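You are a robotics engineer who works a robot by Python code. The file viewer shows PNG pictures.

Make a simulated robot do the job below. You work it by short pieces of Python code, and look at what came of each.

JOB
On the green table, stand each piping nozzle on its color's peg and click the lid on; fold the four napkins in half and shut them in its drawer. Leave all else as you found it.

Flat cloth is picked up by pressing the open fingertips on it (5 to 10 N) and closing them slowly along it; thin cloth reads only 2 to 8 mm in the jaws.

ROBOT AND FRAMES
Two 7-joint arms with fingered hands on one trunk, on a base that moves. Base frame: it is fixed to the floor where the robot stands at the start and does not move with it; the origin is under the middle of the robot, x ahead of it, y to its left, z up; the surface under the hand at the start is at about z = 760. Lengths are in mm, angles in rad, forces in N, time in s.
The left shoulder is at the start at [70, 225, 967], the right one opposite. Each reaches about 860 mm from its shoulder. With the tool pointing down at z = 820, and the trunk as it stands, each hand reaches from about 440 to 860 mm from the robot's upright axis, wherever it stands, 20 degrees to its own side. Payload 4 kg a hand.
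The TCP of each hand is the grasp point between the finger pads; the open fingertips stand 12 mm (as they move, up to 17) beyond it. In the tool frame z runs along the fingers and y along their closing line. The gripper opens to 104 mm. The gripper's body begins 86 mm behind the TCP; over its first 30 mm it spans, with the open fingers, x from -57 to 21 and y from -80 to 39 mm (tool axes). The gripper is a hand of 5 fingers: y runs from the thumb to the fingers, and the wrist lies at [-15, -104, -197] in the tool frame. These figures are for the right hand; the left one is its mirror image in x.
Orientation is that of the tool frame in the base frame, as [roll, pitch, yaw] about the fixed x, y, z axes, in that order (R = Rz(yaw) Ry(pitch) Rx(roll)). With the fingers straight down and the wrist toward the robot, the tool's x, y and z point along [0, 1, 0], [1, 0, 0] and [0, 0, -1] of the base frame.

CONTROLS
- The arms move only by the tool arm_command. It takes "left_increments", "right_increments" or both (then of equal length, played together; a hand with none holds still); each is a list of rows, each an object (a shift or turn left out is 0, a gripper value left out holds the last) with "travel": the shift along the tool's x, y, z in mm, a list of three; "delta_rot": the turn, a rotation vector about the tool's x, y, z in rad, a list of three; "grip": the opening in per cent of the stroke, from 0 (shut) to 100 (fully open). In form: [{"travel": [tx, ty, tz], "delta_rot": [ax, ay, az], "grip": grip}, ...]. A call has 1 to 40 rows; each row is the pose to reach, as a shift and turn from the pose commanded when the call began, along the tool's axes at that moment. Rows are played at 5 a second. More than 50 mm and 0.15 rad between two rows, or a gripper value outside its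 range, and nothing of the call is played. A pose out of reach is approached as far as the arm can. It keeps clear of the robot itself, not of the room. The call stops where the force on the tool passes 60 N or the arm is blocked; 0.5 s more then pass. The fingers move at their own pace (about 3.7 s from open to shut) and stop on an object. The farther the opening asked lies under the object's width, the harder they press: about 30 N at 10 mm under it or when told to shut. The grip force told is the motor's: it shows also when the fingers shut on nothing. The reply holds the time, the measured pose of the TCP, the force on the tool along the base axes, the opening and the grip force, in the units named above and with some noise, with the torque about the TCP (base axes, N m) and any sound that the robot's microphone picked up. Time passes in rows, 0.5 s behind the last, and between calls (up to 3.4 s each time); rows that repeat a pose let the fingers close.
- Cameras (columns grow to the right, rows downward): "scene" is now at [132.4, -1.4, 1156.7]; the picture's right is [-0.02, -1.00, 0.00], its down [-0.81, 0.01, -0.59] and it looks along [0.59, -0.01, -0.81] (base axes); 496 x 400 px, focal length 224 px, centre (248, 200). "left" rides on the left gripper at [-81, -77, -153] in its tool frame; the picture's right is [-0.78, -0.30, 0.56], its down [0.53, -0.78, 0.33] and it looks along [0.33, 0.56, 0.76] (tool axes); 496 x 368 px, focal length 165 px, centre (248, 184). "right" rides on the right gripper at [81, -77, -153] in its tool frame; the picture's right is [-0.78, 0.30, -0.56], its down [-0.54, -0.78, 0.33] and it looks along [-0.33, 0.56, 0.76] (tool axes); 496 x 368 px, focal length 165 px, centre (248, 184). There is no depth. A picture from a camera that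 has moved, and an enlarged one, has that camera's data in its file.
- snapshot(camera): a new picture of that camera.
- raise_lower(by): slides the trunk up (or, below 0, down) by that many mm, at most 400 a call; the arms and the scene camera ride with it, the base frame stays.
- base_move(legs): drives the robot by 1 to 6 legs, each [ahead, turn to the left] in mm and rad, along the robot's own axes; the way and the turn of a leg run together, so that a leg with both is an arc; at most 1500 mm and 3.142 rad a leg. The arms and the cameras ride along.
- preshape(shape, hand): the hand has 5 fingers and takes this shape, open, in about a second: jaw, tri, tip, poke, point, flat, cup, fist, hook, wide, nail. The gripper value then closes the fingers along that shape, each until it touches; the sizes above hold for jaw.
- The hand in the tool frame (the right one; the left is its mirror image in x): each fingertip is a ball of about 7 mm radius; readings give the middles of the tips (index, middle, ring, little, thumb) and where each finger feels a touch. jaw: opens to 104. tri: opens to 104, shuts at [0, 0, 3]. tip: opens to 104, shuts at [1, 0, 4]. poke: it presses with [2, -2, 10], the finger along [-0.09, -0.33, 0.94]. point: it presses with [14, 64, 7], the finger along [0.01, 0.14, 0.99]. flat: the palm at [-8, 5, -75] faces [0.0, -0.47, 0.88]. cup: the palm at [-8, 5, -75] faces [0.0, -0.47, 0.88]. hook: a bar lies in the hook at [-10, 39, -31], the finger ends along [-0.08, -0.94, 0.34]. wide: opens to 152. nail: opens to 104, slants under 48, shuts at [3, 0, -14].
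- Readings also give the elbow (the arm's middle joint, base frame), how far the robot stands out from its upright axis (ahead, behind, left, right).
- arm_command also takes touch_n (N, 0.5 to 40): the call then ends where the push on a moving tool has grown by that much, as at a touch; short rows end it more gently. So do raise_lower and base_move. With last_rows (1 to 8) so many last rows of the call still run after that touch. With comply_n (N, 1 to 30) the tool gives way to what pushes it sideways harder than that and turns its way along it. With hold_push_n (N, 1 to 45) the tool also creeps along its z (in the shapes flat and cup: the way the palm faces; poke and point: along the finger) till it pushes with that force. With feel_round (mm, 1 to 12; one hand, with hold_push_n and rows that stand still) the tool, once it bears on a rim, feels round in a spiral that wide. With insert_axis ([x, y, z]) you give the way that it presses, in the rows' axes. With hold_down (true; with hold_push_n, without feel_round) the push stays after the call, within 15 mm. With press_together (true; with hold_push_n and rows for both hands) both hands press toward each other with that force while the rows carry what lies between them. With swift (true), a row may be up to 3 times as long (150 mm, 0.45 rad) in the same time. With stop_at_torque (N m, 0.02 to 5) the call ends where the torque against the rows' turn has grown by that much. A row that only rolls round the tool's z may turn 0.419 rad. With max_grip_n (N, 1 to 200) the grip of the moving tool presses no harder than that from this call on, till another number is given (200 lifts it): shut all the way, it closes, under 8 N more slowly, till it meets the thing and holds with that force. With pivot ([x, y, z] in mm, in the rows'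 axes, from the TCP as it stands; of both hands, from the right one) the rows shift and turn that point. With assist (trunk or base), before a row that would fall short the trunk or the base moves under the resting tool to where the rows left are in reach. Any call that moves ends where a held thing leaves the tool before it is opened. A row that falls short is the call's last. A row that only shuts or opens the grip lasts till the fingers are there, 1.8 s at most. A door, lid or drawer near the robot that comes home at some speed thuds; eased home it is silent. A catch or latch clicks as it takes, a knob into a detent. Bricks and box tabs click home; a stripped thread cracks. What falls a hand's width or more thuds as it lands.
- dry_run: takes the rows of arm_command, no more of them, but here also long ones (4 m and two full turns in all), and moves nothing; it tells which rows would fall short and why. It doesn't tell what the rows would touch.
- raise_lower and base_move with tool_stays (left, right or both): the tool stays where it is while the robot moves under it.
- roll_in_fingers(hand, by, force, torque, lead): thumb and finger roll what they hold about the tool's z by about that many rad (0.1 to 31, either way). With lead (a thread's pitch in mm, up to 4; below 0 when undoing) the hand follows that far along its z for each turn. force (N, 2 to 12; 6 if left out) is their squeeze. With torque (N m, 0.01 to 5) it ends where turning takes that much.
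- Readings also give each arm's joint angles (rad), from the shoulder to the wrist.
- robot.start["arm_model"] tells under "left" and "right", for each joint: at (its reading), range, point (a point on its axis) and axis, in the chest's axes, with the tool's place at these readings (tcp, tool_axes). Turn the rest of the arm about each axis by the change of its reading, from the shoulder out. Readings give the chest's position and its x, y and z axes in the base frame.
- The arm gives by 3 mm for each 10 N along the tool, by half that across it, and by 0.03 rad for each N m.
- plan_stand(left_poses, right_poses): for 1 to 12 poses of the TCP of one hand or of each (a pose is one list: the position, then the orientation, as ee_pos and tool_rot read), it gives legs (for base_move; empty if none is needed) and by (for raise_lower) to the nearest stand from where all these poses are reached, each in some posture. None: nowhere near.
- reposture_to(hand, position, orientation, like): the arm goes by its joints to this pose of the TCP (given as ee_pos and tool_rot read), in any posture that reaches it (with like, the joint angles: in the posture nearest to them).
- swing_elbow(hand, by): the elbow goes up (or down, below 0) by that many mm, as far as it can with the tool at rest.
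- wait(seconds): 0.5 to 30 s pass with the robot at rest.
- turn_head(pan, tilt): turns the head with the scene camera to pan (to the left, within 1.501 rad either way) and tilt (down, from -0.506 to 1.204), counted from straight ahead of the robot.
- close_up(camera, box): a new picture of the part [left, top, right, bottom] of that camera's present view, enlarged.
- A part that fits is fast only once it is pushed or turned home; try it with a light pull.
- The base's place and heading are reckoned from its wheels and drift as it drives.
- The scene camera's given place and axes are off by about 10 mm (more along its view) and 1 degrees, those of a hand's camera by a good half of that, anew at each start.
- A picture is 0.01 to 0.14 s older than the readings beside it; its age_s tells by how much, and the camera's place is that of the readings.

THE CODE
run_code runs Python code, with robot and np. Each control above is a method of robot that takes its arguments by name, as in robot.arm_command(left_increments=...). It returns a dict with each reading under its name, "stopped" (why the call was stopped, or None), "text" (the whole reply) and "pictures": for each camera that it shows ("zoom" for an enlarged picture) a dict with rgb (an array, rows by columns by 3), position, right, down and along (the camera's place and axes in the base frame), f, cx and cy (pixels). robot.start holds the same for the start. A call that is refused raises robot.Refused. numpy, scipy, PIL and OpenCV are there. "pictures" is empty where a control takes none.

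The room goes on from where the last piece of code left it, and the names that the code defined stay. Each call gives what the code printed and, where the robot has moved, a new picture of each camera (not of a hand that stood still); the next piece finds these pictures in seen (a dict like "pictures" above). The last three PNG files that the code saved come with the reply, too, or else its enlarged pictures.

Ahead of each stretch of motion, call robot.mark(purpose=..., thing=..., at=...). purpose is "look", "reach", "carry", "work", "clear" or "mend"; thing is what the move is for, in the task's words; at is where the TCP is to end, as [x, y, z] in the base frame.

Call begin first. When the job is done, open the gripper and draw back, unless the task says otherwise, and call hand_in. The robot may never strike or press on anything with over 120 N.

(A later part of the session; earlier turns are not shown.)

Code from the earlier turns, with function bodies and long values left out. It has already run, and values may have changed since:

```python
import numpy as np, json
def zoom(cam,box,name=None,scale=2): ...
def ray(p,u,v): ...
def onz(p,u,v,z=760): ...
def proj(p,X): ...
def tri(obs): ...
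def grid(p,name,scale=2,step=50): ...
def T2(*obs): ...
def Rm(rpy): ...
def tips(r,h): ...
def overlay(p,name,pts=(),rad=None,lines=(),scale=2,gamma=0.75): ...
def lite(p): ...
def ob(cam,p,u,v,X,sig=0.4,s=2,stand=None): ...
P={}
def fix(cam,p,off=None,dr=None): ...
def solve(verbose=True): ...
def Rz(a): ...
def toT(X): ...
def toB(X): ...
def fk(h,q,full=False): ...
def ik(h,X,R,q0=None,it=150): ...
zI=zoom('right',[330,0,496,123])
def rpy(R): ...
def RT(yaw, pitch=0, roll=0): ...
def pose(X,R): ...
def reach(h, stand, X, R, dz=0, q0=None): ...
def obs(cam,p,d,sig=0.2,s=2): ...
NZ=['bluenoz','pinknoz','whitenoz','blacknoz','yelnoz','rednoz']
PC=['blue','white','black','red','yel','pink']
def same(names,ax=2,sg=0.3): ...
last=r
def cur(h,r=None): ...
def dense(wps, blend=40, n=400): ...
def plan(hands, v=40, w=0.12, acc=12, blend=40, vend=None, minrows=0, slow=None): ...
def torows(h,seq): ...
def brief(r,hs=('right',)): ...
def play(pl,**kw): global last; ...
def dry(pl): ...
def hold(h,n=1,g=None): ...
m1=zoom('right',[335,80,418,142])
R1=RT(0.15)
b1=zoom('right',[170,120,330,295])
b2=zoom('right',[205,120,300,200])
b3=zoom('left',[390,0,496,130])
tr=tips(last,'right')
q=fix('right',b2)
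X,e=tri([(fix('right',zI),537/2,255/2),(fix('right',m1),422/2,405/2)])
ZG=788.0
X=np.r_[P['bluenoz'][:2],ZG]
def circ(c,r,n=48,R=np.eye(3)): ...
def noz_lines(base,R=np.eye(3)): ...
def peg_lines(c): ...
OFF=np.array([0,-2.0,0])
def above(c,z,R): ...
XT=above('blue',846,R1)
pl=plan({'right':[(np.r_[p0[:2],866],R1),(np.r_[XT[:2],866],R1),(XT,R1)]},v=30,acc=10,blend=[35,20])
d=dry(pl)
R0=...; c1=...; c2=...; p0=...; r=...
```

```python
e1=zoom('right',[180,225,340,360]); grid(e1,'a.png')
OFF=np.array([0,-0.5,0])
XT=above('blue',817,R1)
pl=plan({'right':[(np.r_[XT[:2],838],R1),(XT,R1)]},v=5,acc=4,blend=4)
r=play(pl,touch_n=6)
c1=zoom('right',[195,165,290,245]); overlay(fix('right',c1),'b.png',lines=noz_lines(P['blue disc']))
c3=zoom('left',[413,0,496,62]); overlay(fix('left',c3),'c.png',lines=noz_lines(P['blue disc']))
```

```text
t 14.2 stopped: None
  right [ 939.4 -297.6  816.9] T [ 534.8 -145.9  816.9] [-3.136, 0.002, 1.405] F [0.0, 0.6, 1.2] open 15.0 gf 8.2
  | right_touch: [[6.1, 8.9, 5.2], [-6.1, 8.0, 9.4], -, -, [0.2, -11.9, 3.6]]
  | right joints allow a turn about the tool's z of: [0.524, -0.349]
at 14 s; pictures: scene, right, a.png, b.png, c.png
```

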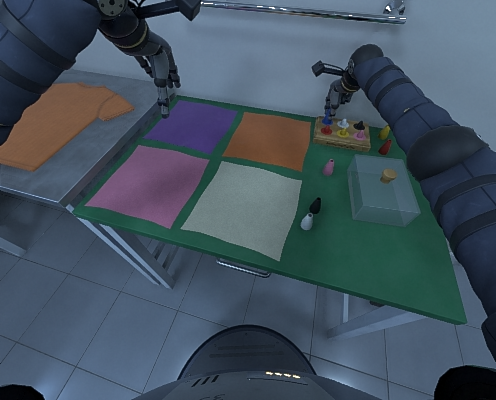

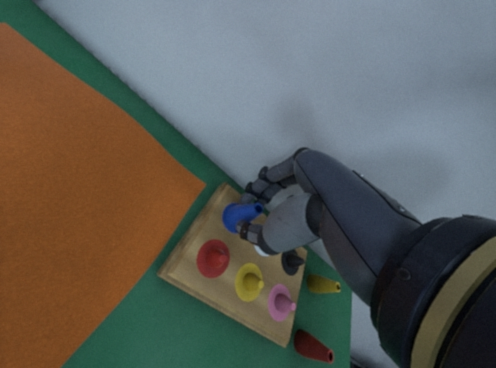

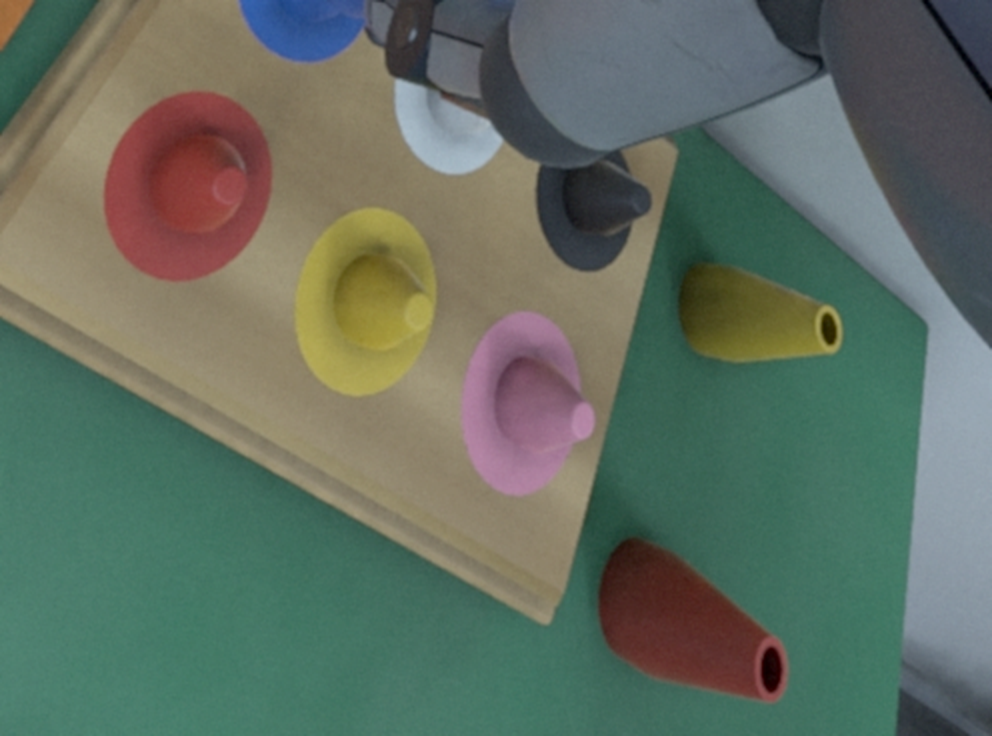

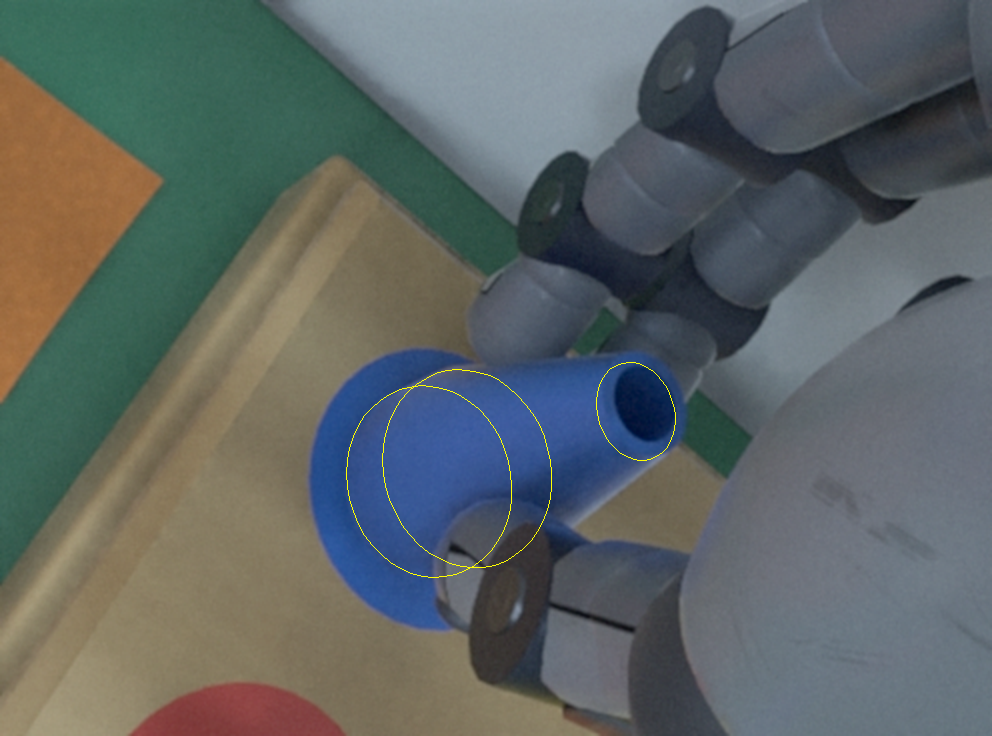

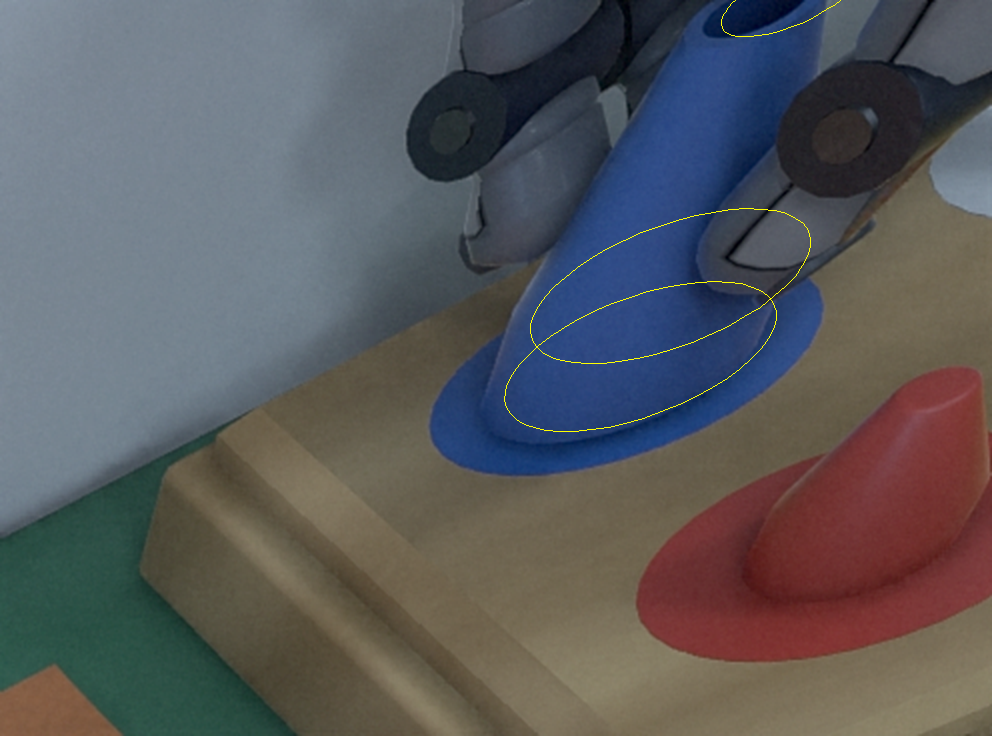

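```python
obs('right',e1,{'red tip':(229,186),'yel tip':(418,311),'pink tip':(583,421),'black tip':(641,202),'yelnoz':(828,329),'rednoz':(771,669)},0.25)
solve()
for k in NZ+[c+' tip' for c in PC]+['blue disc']: print(k,P[k],toT(P[k]))
def release_rows(g=29,n=2):
    p0,R0=cur('right');return [(p0,R0,g)]*n
def go_pick(name,Rg,label,zt=872,gopen=34,release=True,extra=None):
    p0,R0=cur('right')
    X=np.r_[P[name][:2],ZG]-Rg@OFF*[1,1,0]
    if release:
        robot.mark(purpose='clear',thing='piping nozzle on its peg',at=[p0[0],p0[1],zt])
        r=play({'right':[(p0-[0,0,0.7],R0,29)]})
        p0,R0=cur('right')
    robot.mark(purpose='reach',thing=label,at=list(X))
    pl=plan({'right':[(np.r_[p0[:2],zt+8],R0,29),(np.r_[X[:2],zt],Rg,gopen),(X,Rg,gopen)]},v=42,w=0.13,acc=12,blend=[30,45],slow={2:22})
    d=dry(pl)
    if 'every row' not in d['text']: return None
    pl['right']+=[(X,Rg,0)]*2
    r=play(pl,max_grip_n=8);print(r['right_fingertips'],r['right_joint angles'])
    return r
# test reach first
X=np.r_[P['whitenoz'][:2],ZG]
p0,R0=cur('right')
for yw in (0.7,0.9):
    pl=plan({'right':[(np.r_[p0[:2],880],R0,29),(np.r_[X[:2],872],RT(yw),34),(X,RT(yw),34)]},v=42,w=0.13,acc=12,blend=[30,45],slow={2:22});d=dry(pl)
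```

```text
scene [ 0.4  3.3 13.4] [0.27, 0.56, 0.8]
left [ 3.5 -2.5  4. ] [0.57, -0.42, -0.19]
right [-0.3  2.2  1.5] [-0.16, 0.07, -0.28]
drift {0: [-0.798, 0.5577, -0.0006], 1: None}
rms 0.4363307470935869
bluenoz [ 796.8 -275.3  805.3] [ 392.3 -168.9  805.3]
pinknoz [ 731.2 -254.   805.4] [ 323.4 -168.9  805.4]
whitenoz [ 553.3 -156.8  805.4] [ 124.1 -131.7  805.4]
blacknoz [ 599.4 -187.4  805.4] [ 177.4 -146.5  805.4]
yelnoz [ 887.2 -480.8  805.3] [ 541.9 -336.2  805.3]
rednoz [ 812.3 -453.3  805.3] [ 462.1 -333.3  805.3]
blue tip [ 938.5 -297.7  809.1] [ 533.9 -146.3  809.1]
white tip [ 922.9 -347.9  809.1] [ 534.7 -198.9  809.1]
black tip [ 906.8 -397.5  809.1] [ 534.8 -251.   809.1]
red tip [ 888.5 -282.3  809.2] [ 481.6 -147.2  809.2]
yel tip [ 873.  -332.3  809. ] [ 482.4 -199.5  809. ]
pink tip [ 857.4 -382.4  809.1] [ 483.1 -251.9  809.1]
blue disc [ 938.5 -297.8  787.7] [ 533.9 -146.3  787.7]
18 rows; every row is in reach
right fingertips at the last pose, as now bent (base frame): [[561.0, -145.0, 782.0], [566.0, -161.0, 782.0], [557.0, -182.0, 851.0], [561.0, -193.0, 856.0], [537.0, -163.0, 784.0]]
18 rows; every row is in reach
right fingertips at the last pose, as now bent (base frame): [[558.0, -144.0, 782.0], [567.0, -158.0, 782.0], [562.0, -180.0, 851.0], [568.0, -191.0, 856.0], [539.0, -166.0, 784.0]]
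at 14 s; pictures: scene
```

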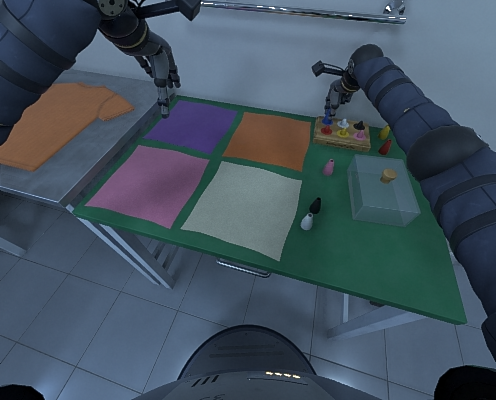

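```python
def go_pick(name,Rg,label,zt=872,gopen=34,release=True,off=None):
    p0,R0=cur('right')
    X=np.r_[P[name][:2],ZG]-Rg@(OFF if off is None else off)*[1,1,0]
    if release:
        robot.mark(purpose='clear',thing='piping nozzle on its peg',at=[p0[0],p0[1],zt])
        r=play({'right':[(p0,R0,29)]})
        p0,R0=cur('right')
    robot.mark(purpose='reach',thing=label,at=list(X))
    pl=plan({'right':[(np.r_[p0[:2],zt+8],R0,29),(np.r_[X[:2],zt],Rg,gopen),(X,Rg,gopen)]},v=42,w=0.13,acc=12,blend=[30,45],slow={2:22})
    d=dry(pl)
    if 'every row' not in d['text']: return None
    pl['right']+=[(X,Rg,0)]*2
    r=play(pl,max_grip_n=8);print(r['right_fingertips'],r['right_joint angles'])
    p0,R0=cur('right')
    c1=zoom('right',[195,165,290,245]); overlay(fix('right',c1),'a.png',lines=noz_lines(np.r_[P[name][:2],759.5]))
    c2=zoom('scene',[295,105,425,240]); grid(c2,'b.png')
    return r
r=go_pick('whitenoz',RT(0.75),'white piping nozzle')
```

```text
t 15.7 stopped: None
  right [ 938.7 -297.   816.8] T [ 533.9 -145.5  816.8] [-3.136, 0.0, 1.405] F [-0.1, 1.1, 1.3] open 30.6 gf 0.0
  | left_mean force: [0.79, -1.13, -0.47]
  | right_mean force: [-0.07, 1.05, 1.27]
  | right joints allow a turn about the tool's z of: [0.524, -0.349]
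18 rows; every row is in reach
right fingertips at the last pose, as now bent (base frame): [[570.0, -140.0, 782.0], [578.0, -156.0, 782.0], [558.0, -183.0, 842.0], [562.0, -194.0, 849.0], [533.0, -167.0, 783.0]]
t 21.6 stopped: None
  right [ 553.8 -157.2  785.4] T [ 124.7 -131.9  785.4] [3.14, 0.002, 2.004] F [1.0, -0.9, 2.4] open 16.5 gf 7.8
  | left_mean force: [-1.0, 0.16, -0.84]
  | right_mean force: [0.85, -0.96, 2.58]
  | right_touch: [[6.1, 9.8, 5.2], [-5.9, 9.8, 7.0], -, -, [0.1, -10.9, 4.1]]
  | right joints allow a turn about the tool's z of: [0.873, -4.014]
[[9.1, 14.2, 3.8], [-8.4, 13.9, 4.4], [-25.0, -6.1, -61.9], [-36.7, -7.3, -66.8], [-0.2, -15.7, 2.9]] [0.777, 1.03, -1.049, 2.409, 0.702, -1.276, 0.843]
at 22 s; pictures: scene, right, a.png, b.png
```

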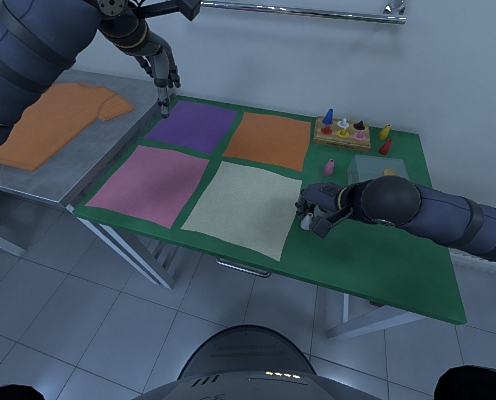

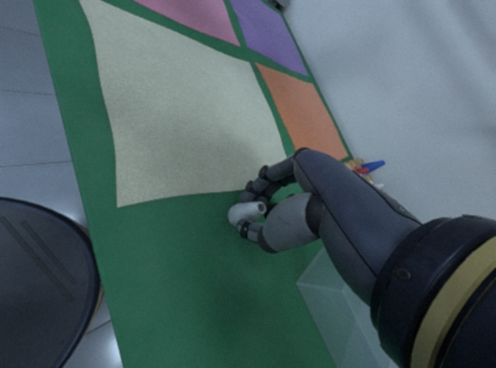

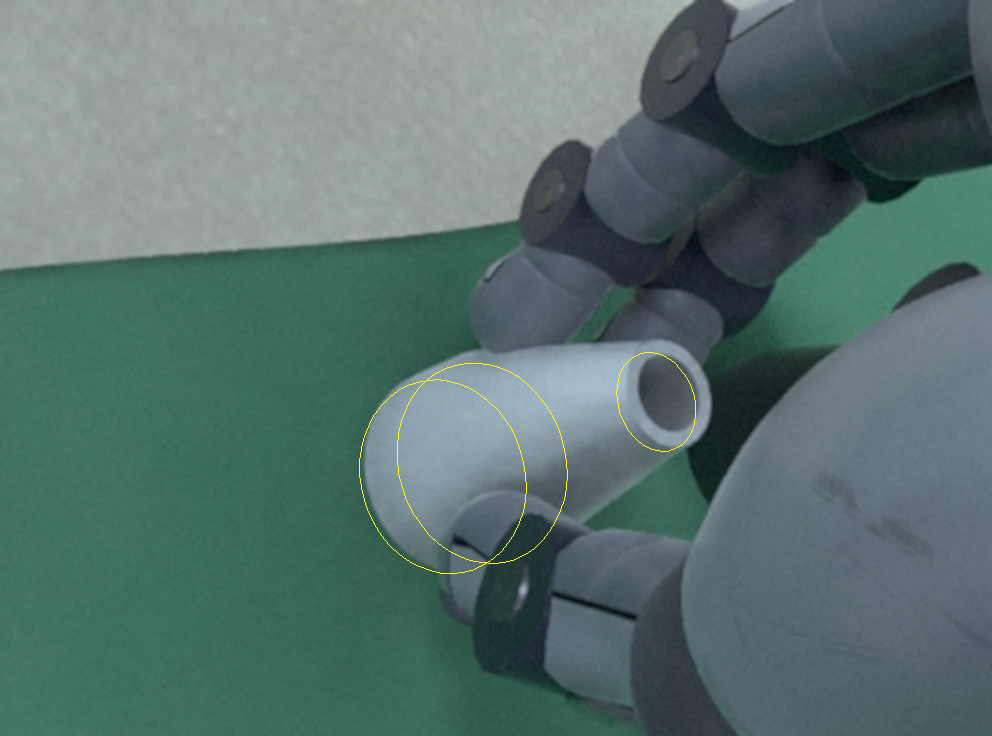

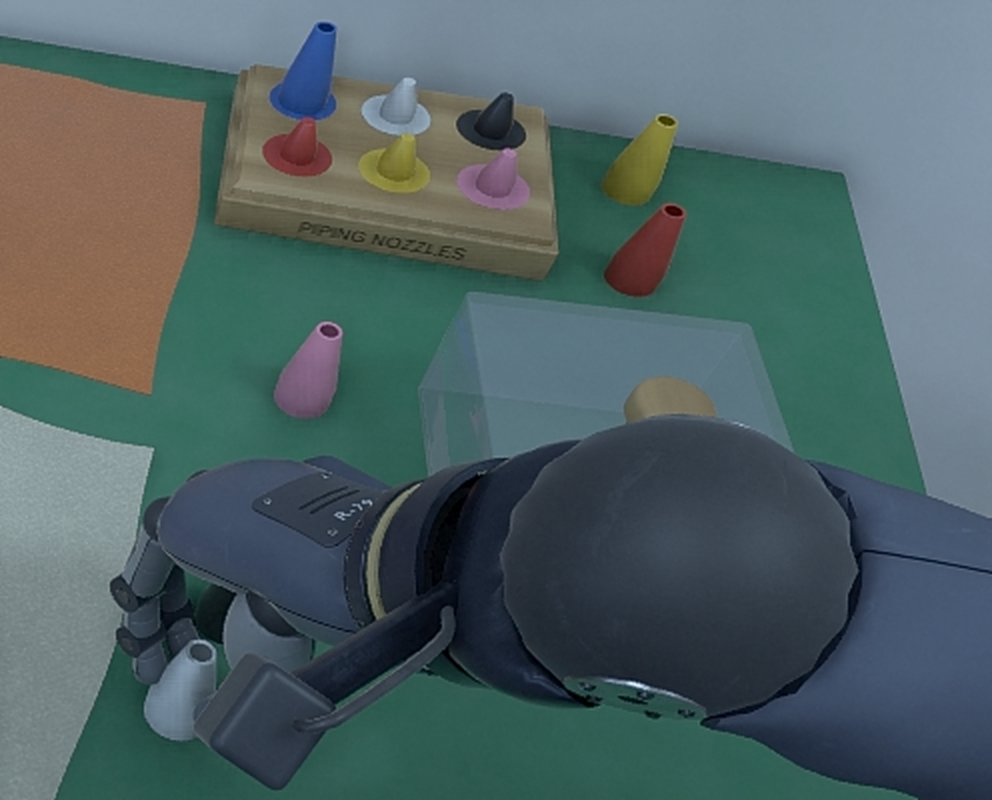

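```python
import re
def dtips(h,trav):
    r=robot.dry_run(**{h+'_increments':[{'travel':list(map(float,trav))}]})
    m=re.search(h+r' fingertips at the last pose.*?: (\[\[.*?\]\])',r['text'])
    return (np.array(json.loads(m.group(1))) if m else None),r
t0,r0=dtips('right',[0,0,0]);print(r0['text'],r0.keys())
t1,r1=dtips('right',[0,1000,0]);print(r1['text'])
print(tips(last,'right'))
```

```text
every row is in reach
right fingertips at the last pose, as now bent (base frame): [[563.0, -143.0, 782.0], [570.0, -160.0, 782.0], [558.0, -183.0, 848.0], [562.0, -193.0, 853.0], [539.0, -164.0, 783.0]] dict_keys(['stopped', 'text', 'every row is in reach', 'right fingertips at the last pose, as now bent (base frame)', 'pictures'])
right hand would fall short: row 1 (row 1: the arm is stretched; short by 606.0 mm and 0.0 rad; no clear posture reaches the last pose from here; with assist the robot looks for a place from which the rows are in reach)
right fingertips at the last pose, as now bent (base frame): [[1469.0, 279.0, 784.0], [1477.0, 263.0, 784.0], [1464.0, 240.0, 850.0], [1468.0, 229.0, 855.0], [1446.0, 258.0, 785.0]]
[[ 562.9 -143.   781.6]
 [ 570.  -159.   781. ]
 [ 558.6 -182.4  847.3]
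 [ 562.4 -193.5  852.3]
 [ 539.6 -164.   782.5]]
at 22 s; pictures: scene
```

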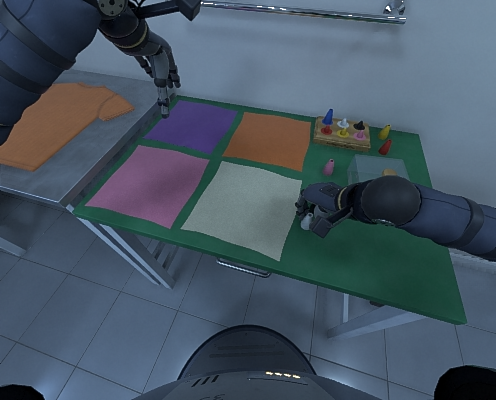

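```python
CMD={}
def cmd(h):
    key=(h,last['t'])
    if key not in CMD:
        t0,_=dtips(h,[0,0,0]);tx,_=dtips(h,[3000,0,0]);ty,_=dtips(h,[0,3000,0])
        ax=(tx-t0).mean(0);ay=(ty-t0).mean(0);M=np.array([ax/np.linalg.norm(ax),ay/np.linalg.norm(ay),np.cross(ax,ay)/np.linalg.norm(np.cross(ax,ay))]).T
        U,_,Vt=np.linalg.svd(M);R=U@Vt
        CMD[key]=((t0-np.array(last[h+'_fingertips'])@R.T).mean(0),R)
    return CMD[key]
def meas(h,r=None):
    r=r or last; return np.array(r[h+'_ee_pos'],float),Rm(r[h+'_tool_rot'])
def cur(h,r=None): return cmd(h)
print(cmd('right')[0],rpy(cmd('right')[1]).round(4).tolist(),meas('right')[0])
def carry(c,label,Rp=R1,zc=882,off=None):
    p0,R0=cur('right'); o=OFF if off is None else off
    h=meas('right')[0][2]-759.5
    XT=np.r_[P[c+' tip'][:2],809+h+8]-Rp@o*[1,1,0]
    robot.mark(purpose='carry',thing=label,at=list(np.r_[XT[:2],787.7+h]))
    pl=plan({'right':[(np.r_[p0[:2],zc],R0),(np.r_[XT[:2],zc],Rp),(XT,Rp)]},v=42,w=0.13,acc=11,blend=[40,28],slow={2:18})
    d=dry(pl)
    if 'every row' not in d['text']: return None
    r=play(pl);print(r['right_fingertips'])
    p0,R0=meas('right');L=noz_lines(p0+R0@o-[0,0,h])+peg_lines(c)
    c1=zoom('right',[195,165,290,245]); overlay(fix('right',c1),'a.png',lines=L)
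    u,v=proj(fix('scene',seen_scene()),P[c+' tip']);c2=zoom('scene',[int(u-41),int(v-38),int(u+42),int(v+29)]); overlay(fix('scene',c2),'b.png',lines=L)
    return h
def seen_scene(): return last['pictures']['scene']
H=carry('white','white piping nozzle');print(H)
```

```text
Traceback (most recent call last):
  File "code26", line 14, in <module>
    print(cmd('right')[0],rpy(cmd('right')[1]).round(4).tolist(),meas('right')[0])
          ~~~^^^^^^^^^
  File "code26", line 6, in cmd
    t0,_=dtips(h,[0,0,0]);tx,_=dtips(h,[3000,0,0]);ty,_=dtips(h,[0,3000,0])
                               ~~~~~^^^^^^^^^^^^^^
  File "code25", line 4, in dtips
    r=robot.dry_run(**{h+'_increments':[{'travel':list(map(float,trav))}]})
Refused: 3000.0 is not a number from -1500 to 1500
at 22 s; pictures: scene
```

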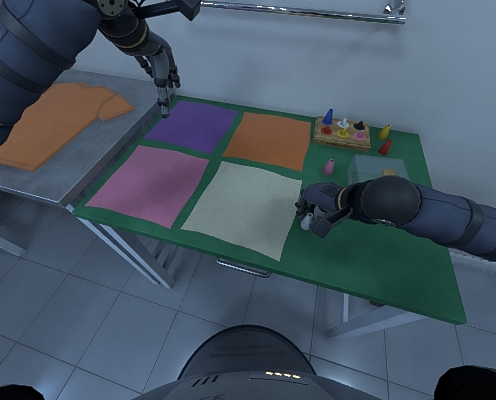

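```python
def cmd(h):
    key=(h,last['t'])
    if key not in CMD:
        t0,_=dtips(h,[0,0,0]);tx,_=dtips(h,[1000,0,0]);ty,_=dtips(h,[0,1000,0])
        ax=(tx-t0).mean(0);ay=(ty-t0).mean(0);M=np.array([ax/np.linalg.norm(ax),ay/np.linalg.norm(ay),np.cross(ax,ay)/np.linalg.norm(np.cross(ax,ay))]).T
        U,_,Vt=np.linalg.svd(M);R=U@Vt
        CMD[key]=((t0-np.array(last[h+'_fingertips'])@R.T).mean(0),R)
    return CMD[key]
print(cmd('right')[0],rpy(cmd('right')[1]).round(4).tolist(),meas('right')[0])
def carry(c,label,Rp=R1,zc=882,off=None):
    p0,R0=cur('right'); o=OFF if off is None else off
    h=meas('right')[0][2]-759.5
    XT=np.r_[P[c+' tip'][:2],809+h+8]-Rp@o*[1,1,0]
    robot.mark(purpose='carry',thing=label,at=list(np.r_[XT[:2],787.7+h]))
    pl=plan({'right':[(np.r_[p0[:2],zc],R0),(np.r_[XT[:2],zc],Rp),(XT,Rp)]},v=42,w=0.13,acc=11,blend=[40,28],slow={2:18})
    d=dry(pl)
    if 'every row' not in d['text']: return None
    r=play(pl);print(r['right_fingertips'],XT)
    p0,R0=meas('right');L=noz_lines(p0+R0@o-[0,0,h])+peg_lines(c)
    c1=zoom('right',[195,165,290,245]); overlay(fix('right',c1),'a.png',lines=L)
    u,v=proj(fix('scene',seen_scene()),P[c+' tip']);c2=zoom('scene',[int(u-41),int(v-38),int(u+42),int(v+29)]); overlay(fix('scene',c2),'b.png',lines=L)
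    return h
def seen_scene(): return last['pictures']['scene']
H=carry('white','white piping nozzle');print(H)
```

```text
[ 553.5 -157.6  786. ] [3.1396, 0.007, 2.007] [ 553.8 -157.2  785.4]
18 rows; every row is in reach
right fingertips at the last pose, as now bent (base frame): [[939.0, -341.0, 838.0], [936.0, -359.0, 838.0], [913.0, -371.0, 904.0], [910.0, -382.0, 909.0], [908.0, -345.0, 839.0]]
t 25.7 stopped: None
  right [ 924.2 -347.2  842.7] T [ 535.7 -197.8  842.7] [3.142, -0.004, 1.409] F [-0.5, 1.0, 1.7] open 16.5 gf 8.2
  | right_touch: [[6.2, 9.6, 5.5], [-6.1, 10.2, 6.2], -, -, [-0.6, -11.4, 4.0]]
  | right joints allow a turn about the tool's z of: [0.698, -0.349]
[[9.1, 14.2, 3.8], [-8.4, 13.9, 4.4], [-24.9, -3.3, -65.9], [-37.1, -5.3, -69.9], [-0.4, -16.5, 3.8]] [ 923.4 -348.   842.9]
Traceback (most recent call last):
  File "code27", line 25, in <module>
    H=carry('white','white piping nozzle');print(H)
  File "code27", line 22, in carry
    u,v=proj(fix('scene',seen_scene()),P[c+' tip']);c2=zoom('scene',[int(u-41),int(v-38),int(u+42),int(v+29)]); overlay(fix('scene',c2),'b.png',lines=L)
                         ~~~~~~~~~~^^
  File "code27", line 24, in seen_scene
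    def seen_scene(): return last['pictures']['scene']
                             ~~~~~~~~~~~~~~~~^^^^^^^^^
KeyError: 'scene'
at 26 s; pictures: scene, right, a.png
```

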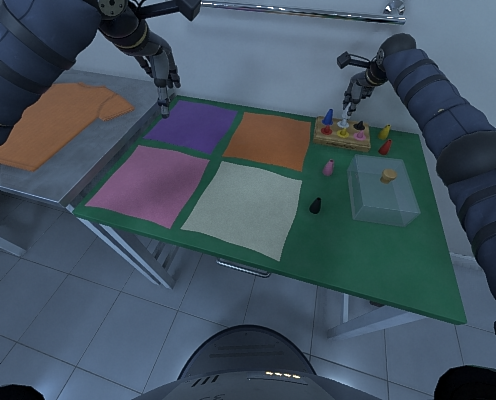

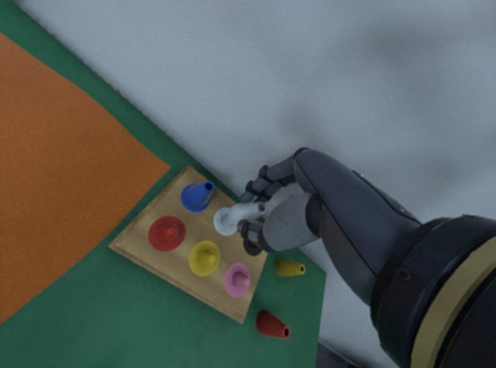

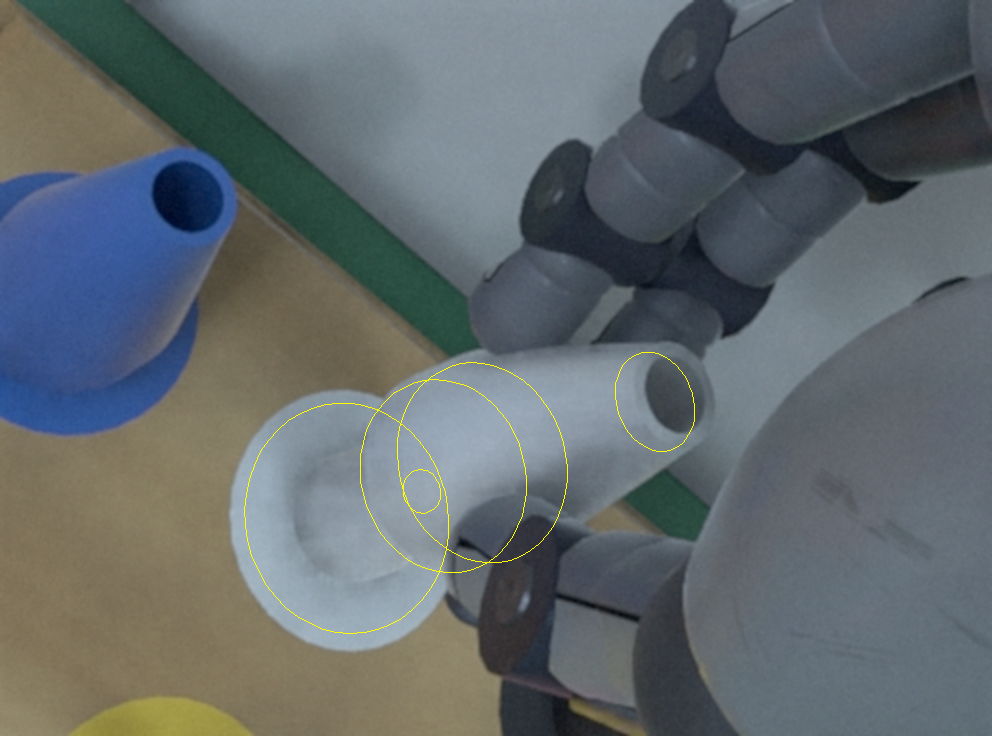

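```python
def seen_scene(): return seen['scene']
def insert(c,h,dxy=(0,0)):
    p0,R0=cur('right');pm,_=meas('right')
    XT=np.r_[P[c+' tip'][:2],787.7+h]-R0@OFF*[1,1,0]+np.r_[dxy,0]
    XT=XT+(p0-pm)*0.7
    pl=plan({'right':[(np.r_[XT[:2],p0[2]-7],R0),(XT,R0)]},v=5,acc=4,blend=4)
    r=play(pl,touch_n=6)
    c1=zoom('right',[195,165,290,245]); overlay(fix('right',c1),'c.png',lines=noz_lines(P[c+' disc']))
    return r
r=insert('white',25.9)
if r['stopped'] is None and abs(r['right_force'][2])<4:
    r=go_pick('blacknoz',RT(0.6),'black piping nozzle')
```

```text
t 27.4 stopped: None
  right [ 923.5 -347.9  814. ] T [ 535.3 -198.6  814. ] [3.142, -0.004, 1.409] F [-0.6, 1.0, 2.5] open 17.4 gf 8.2
  | right_touch: [[5.4, 8.7, 5.2], [-4.9, 9.8, 6.5], -, -, [0.6, -12.4, 2.8]]
  | right joints allow a turn about the tool's z of: [0.698, -0.349]
t 28.9 stopped: None
  right [ 923.6 -348.3  813.4] T [ 535.5 -199.   813.4] [3.142, -0.002, 1.409] F [0.1, 0.7, 2.0] open 30.3 gf 0.0
  | left_mean force: [-0.27, -0.74, -0.17]
  | right_mean force: [-0.14, 0.92, 2.28]
  | right joints allow a turn about the tool's z of: [0.698, -0.349]
17 rows; every row is in reach
right fingertips at the last pose, as now bent (base frame): [[619.0, -173.0, 784.0], [624.0, -190.0, 784.0], [601.0, -213.0, 845.0], [603.0, -225.0, 850.0], [577.0, -194.0, 785.0]]
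t 34.8 stopped: None
  right [ 600.2 -187.2  789.1] T [ 178.1 -146.   789.1] [3.142, 0.002, 1.859] F [0.6, 0.4, 4.3] open 14.1 gf 8.3
  | left_mean force: [-0.1, -1.02, 0.78]
  | right_mean force: [0.62, 0.54, 3.46]
  | right_touch: [[6.0, 7.8, 3.4], [-5.6, 9.5, 8.8], -, -, [0.8, -10.8, 4.0]]
  | right joints allow a turn about the tool's z of: [1.92, -3.84]
[[9.7, 12.6, 3.4], [-7.8, 12.9, 4.3], [-25.4, -6.7, -61.3], [-36.1, -6.8, -66.3], [-0.2, -17.6, 3.6]] [0.808, 1.025, -1.004, 2.281, 0.737, -1.286, 0.862]
at 35 s; pictures: scene, right, c.png, a.png, b.png
```

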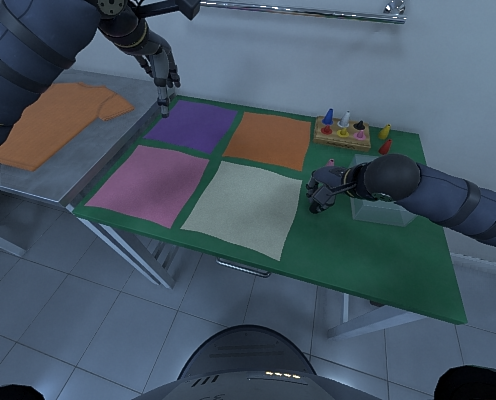

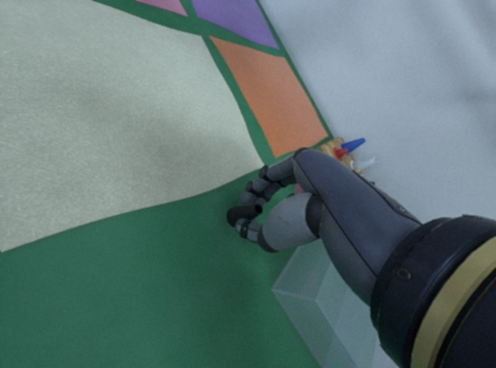

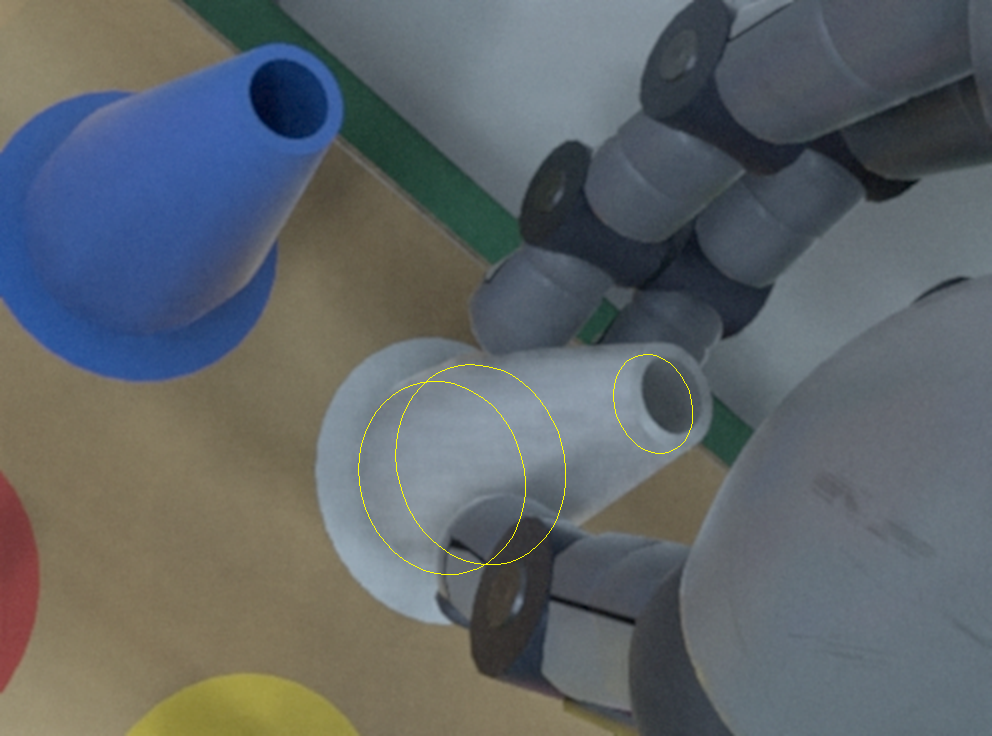

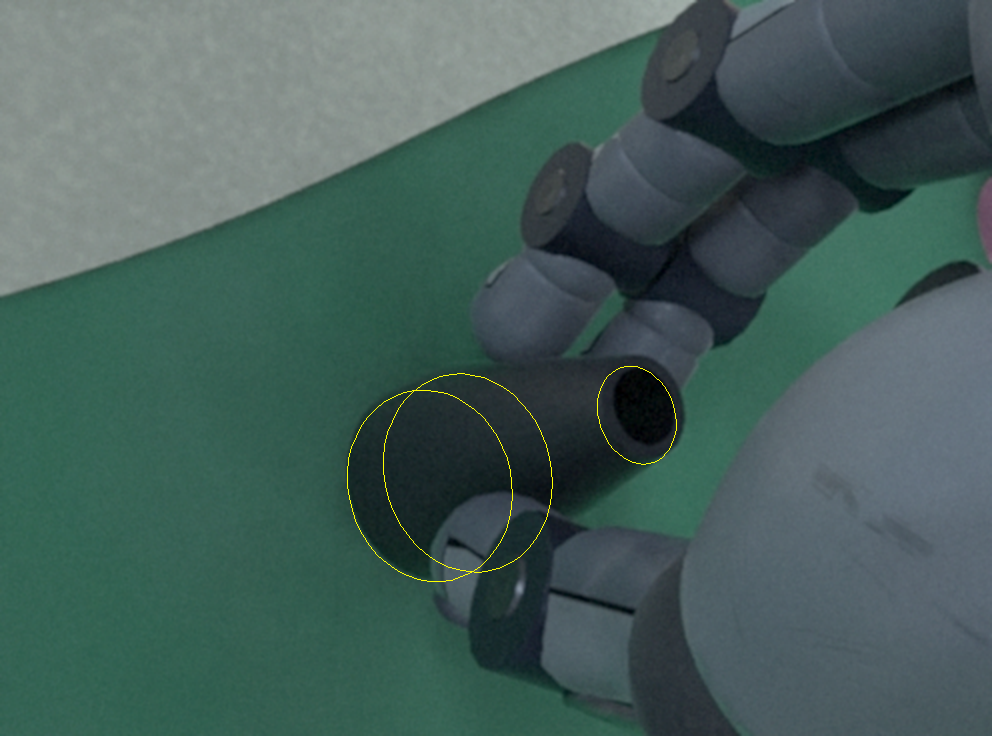

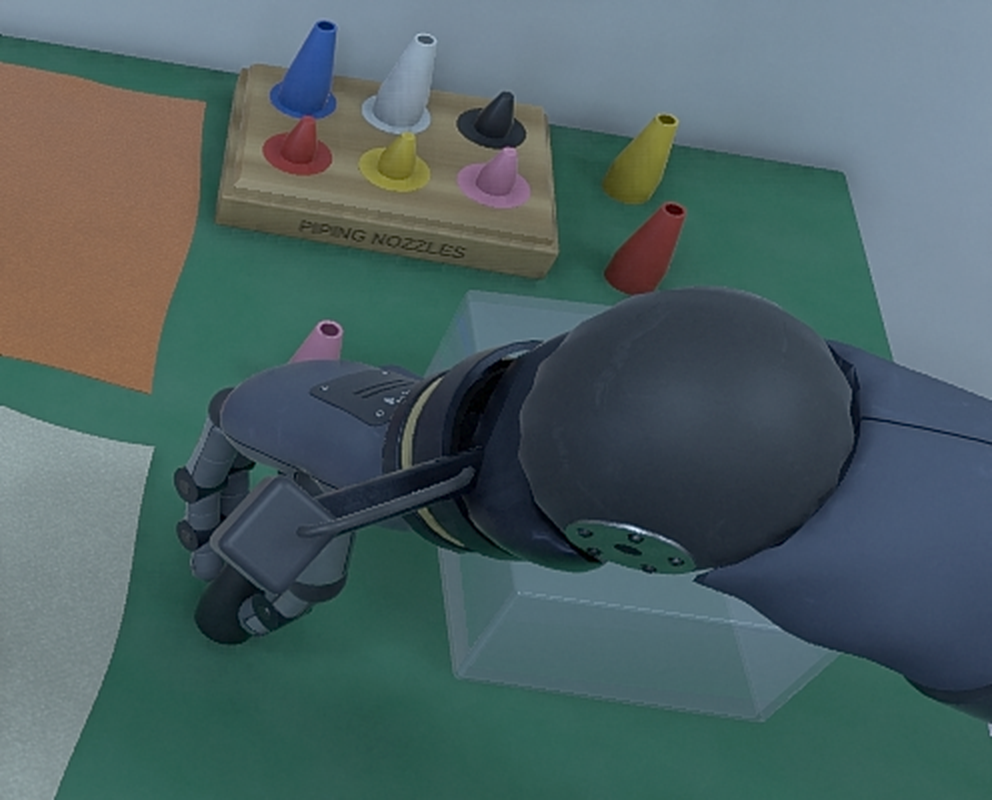

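```python
H=carry('black','black piping nozzle');print(H)
```

```text
16 rows; every row is in reach
right fingertips at the last pose, as now bent (base frame): [[921.0, -391.0, 843.0], [919.0, -408.0, 842.0], [896.0, -421.0, 908.0], [894.0, -432.0, 914.0], [890.0, -395.0, 843.0]]
t 38.4 stopped: None
  right [ 907.5 -397.8  846. ] T [ 535.5 -251.   846. ] [-3.142, -0.003, 1.409] F [0.6, 0.6, 2.0] open 12.0 gf 8.0
  | right_touch: [[6.0, 8.2, 5.2], [-5.2, 7.7, 8.0], -, -, [0.9, -10.6, 4.3]]
  | right joints allow a turn about the tool's z of: [0.873, -0.349]
[[7.7, 11.6, 3.8], [-8.8, 12.0, 4.3], [-25.4, -4.5, -65.0], [-37.9, -6.0, -70.3], [0.0, -16.1, 2.3]] [ 907.3 -397.6  846.6]
29.600000000000023
at 38 s; pictures: scene, right, a.png, b.png
```

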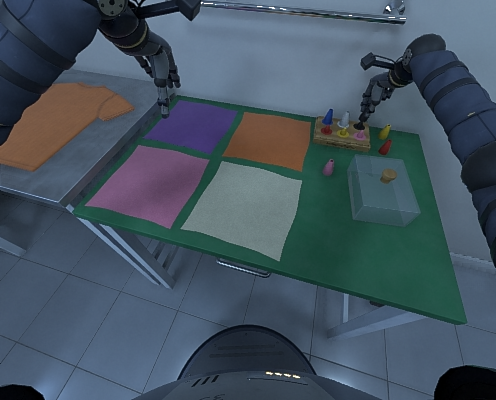

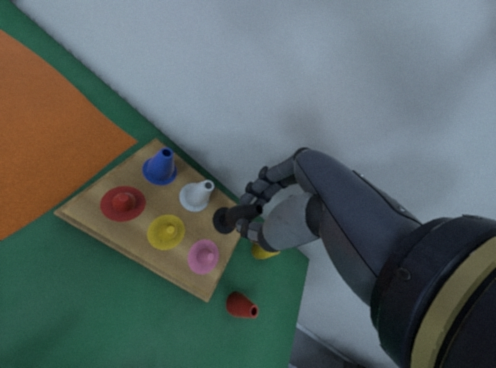

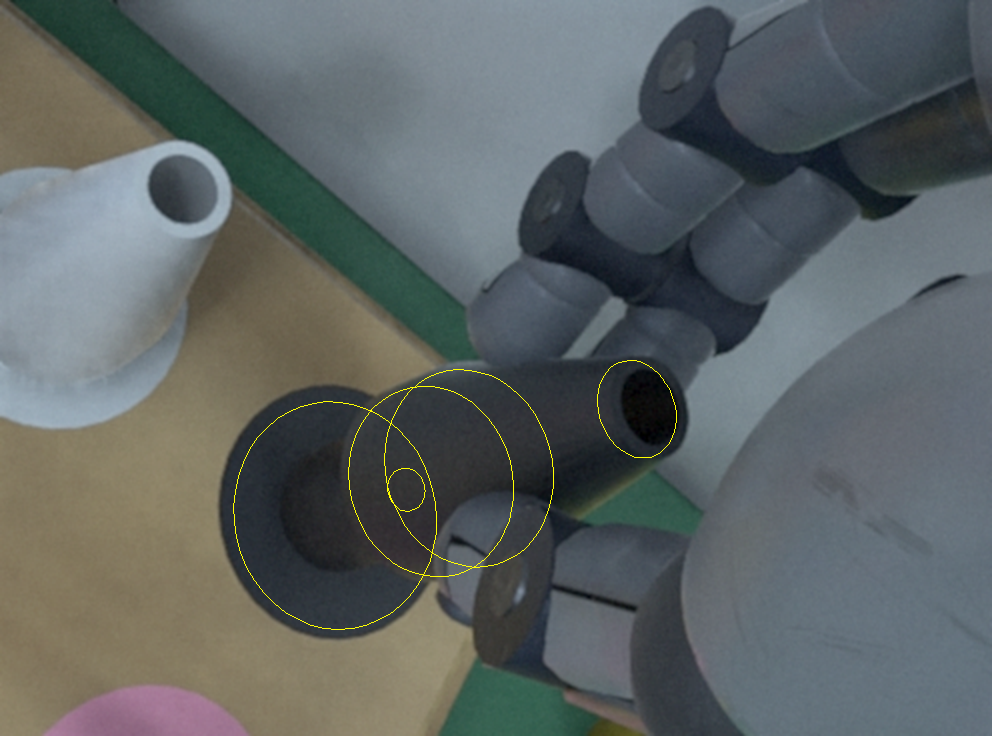

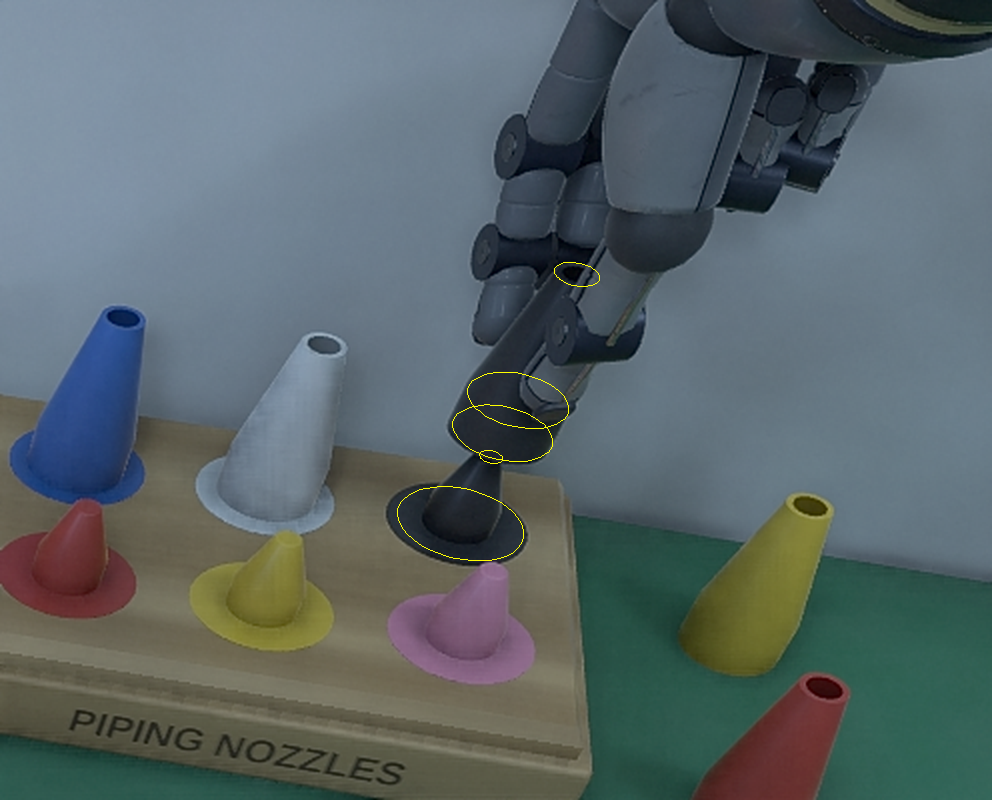

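```python
r=insert('black',H-0.3)
if r['stopped'] is None and abs(r['right_force'][2])<4:
    r=go_pick('rednoz',R1,'red piping nozzle',zt=858)
```

```text
t 40.3 stopped: None
  right [ 907.4 -397.6  818.2] T [ 535.4 -250.9  818.2] [3.14, -0.002, 1.409] F [0.4, -1.0, 3.5] open 12.3 gf 8.0
  | right_touch: [[6.1, 7.4, 5.4], [-6.1, 9.1, 8.7], -, -, [0.4, -10.9, 5.9]]
  | right joints allow a turn about the tool's z of: [0.873, -0.349]
t 41.8 stopped: None
  right [ 907.5 -397.4  817.4] T [ 535.4 -250.7  817.4] [-3.142, -0.002, 1.409] F [0.1, -0.3, 2.0] open 30.9 gf 0.0
  | left_mean force: [0.95, -0.66, 0.01]
  | right_mean force: [0.19, -0.39, 2.49]
  | right joints allow a turn about the tool's z of: [0.873, -0.349]
9 rows; every row is in reach
right fingertips at the last pose, as now bent (base frame): [[836.0, -448.0, 784.0], [833.0, -465.0, 784.0], [802.0, -477.0, 846.0], [799.0, -488.0, 852.0], [790.0, -449.0, 785.0]]
t 45.9 stopped: None
  right [ 813.2 -453.5  788.9] T [ 463.1 -333.2  788.9] [-3.142, -0.003, 1.409] F [0.4, 0.0, 2.7] open 14.1 gf 7.8
  | left_mean force: [0.06, -0.91, 0.56]
  | right_mean force: [0.39, 0.08, 2.42]
  | right_touch: [[5.7, 9.1, 4.6], [-6.1, 8.6, 8.1], -, -, [-0.3, -10.5, 3.9]]
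  | right joints allow a turn about the tool's z of: [1.745, -1.047]
[[9.5, 12.8, 3.8], [-8.8, 13.3, 3.5], [-24.9, -7.1, -60.6], [-35.7, -8.4, -67.3], [0.3, -15.9, 3.8]] [1.005, 0.911, -0.857, 1.196, 0.962, -1.052, 0.349]
at 46 s; pictures: scene, right, c.png, a.png, b.png
```

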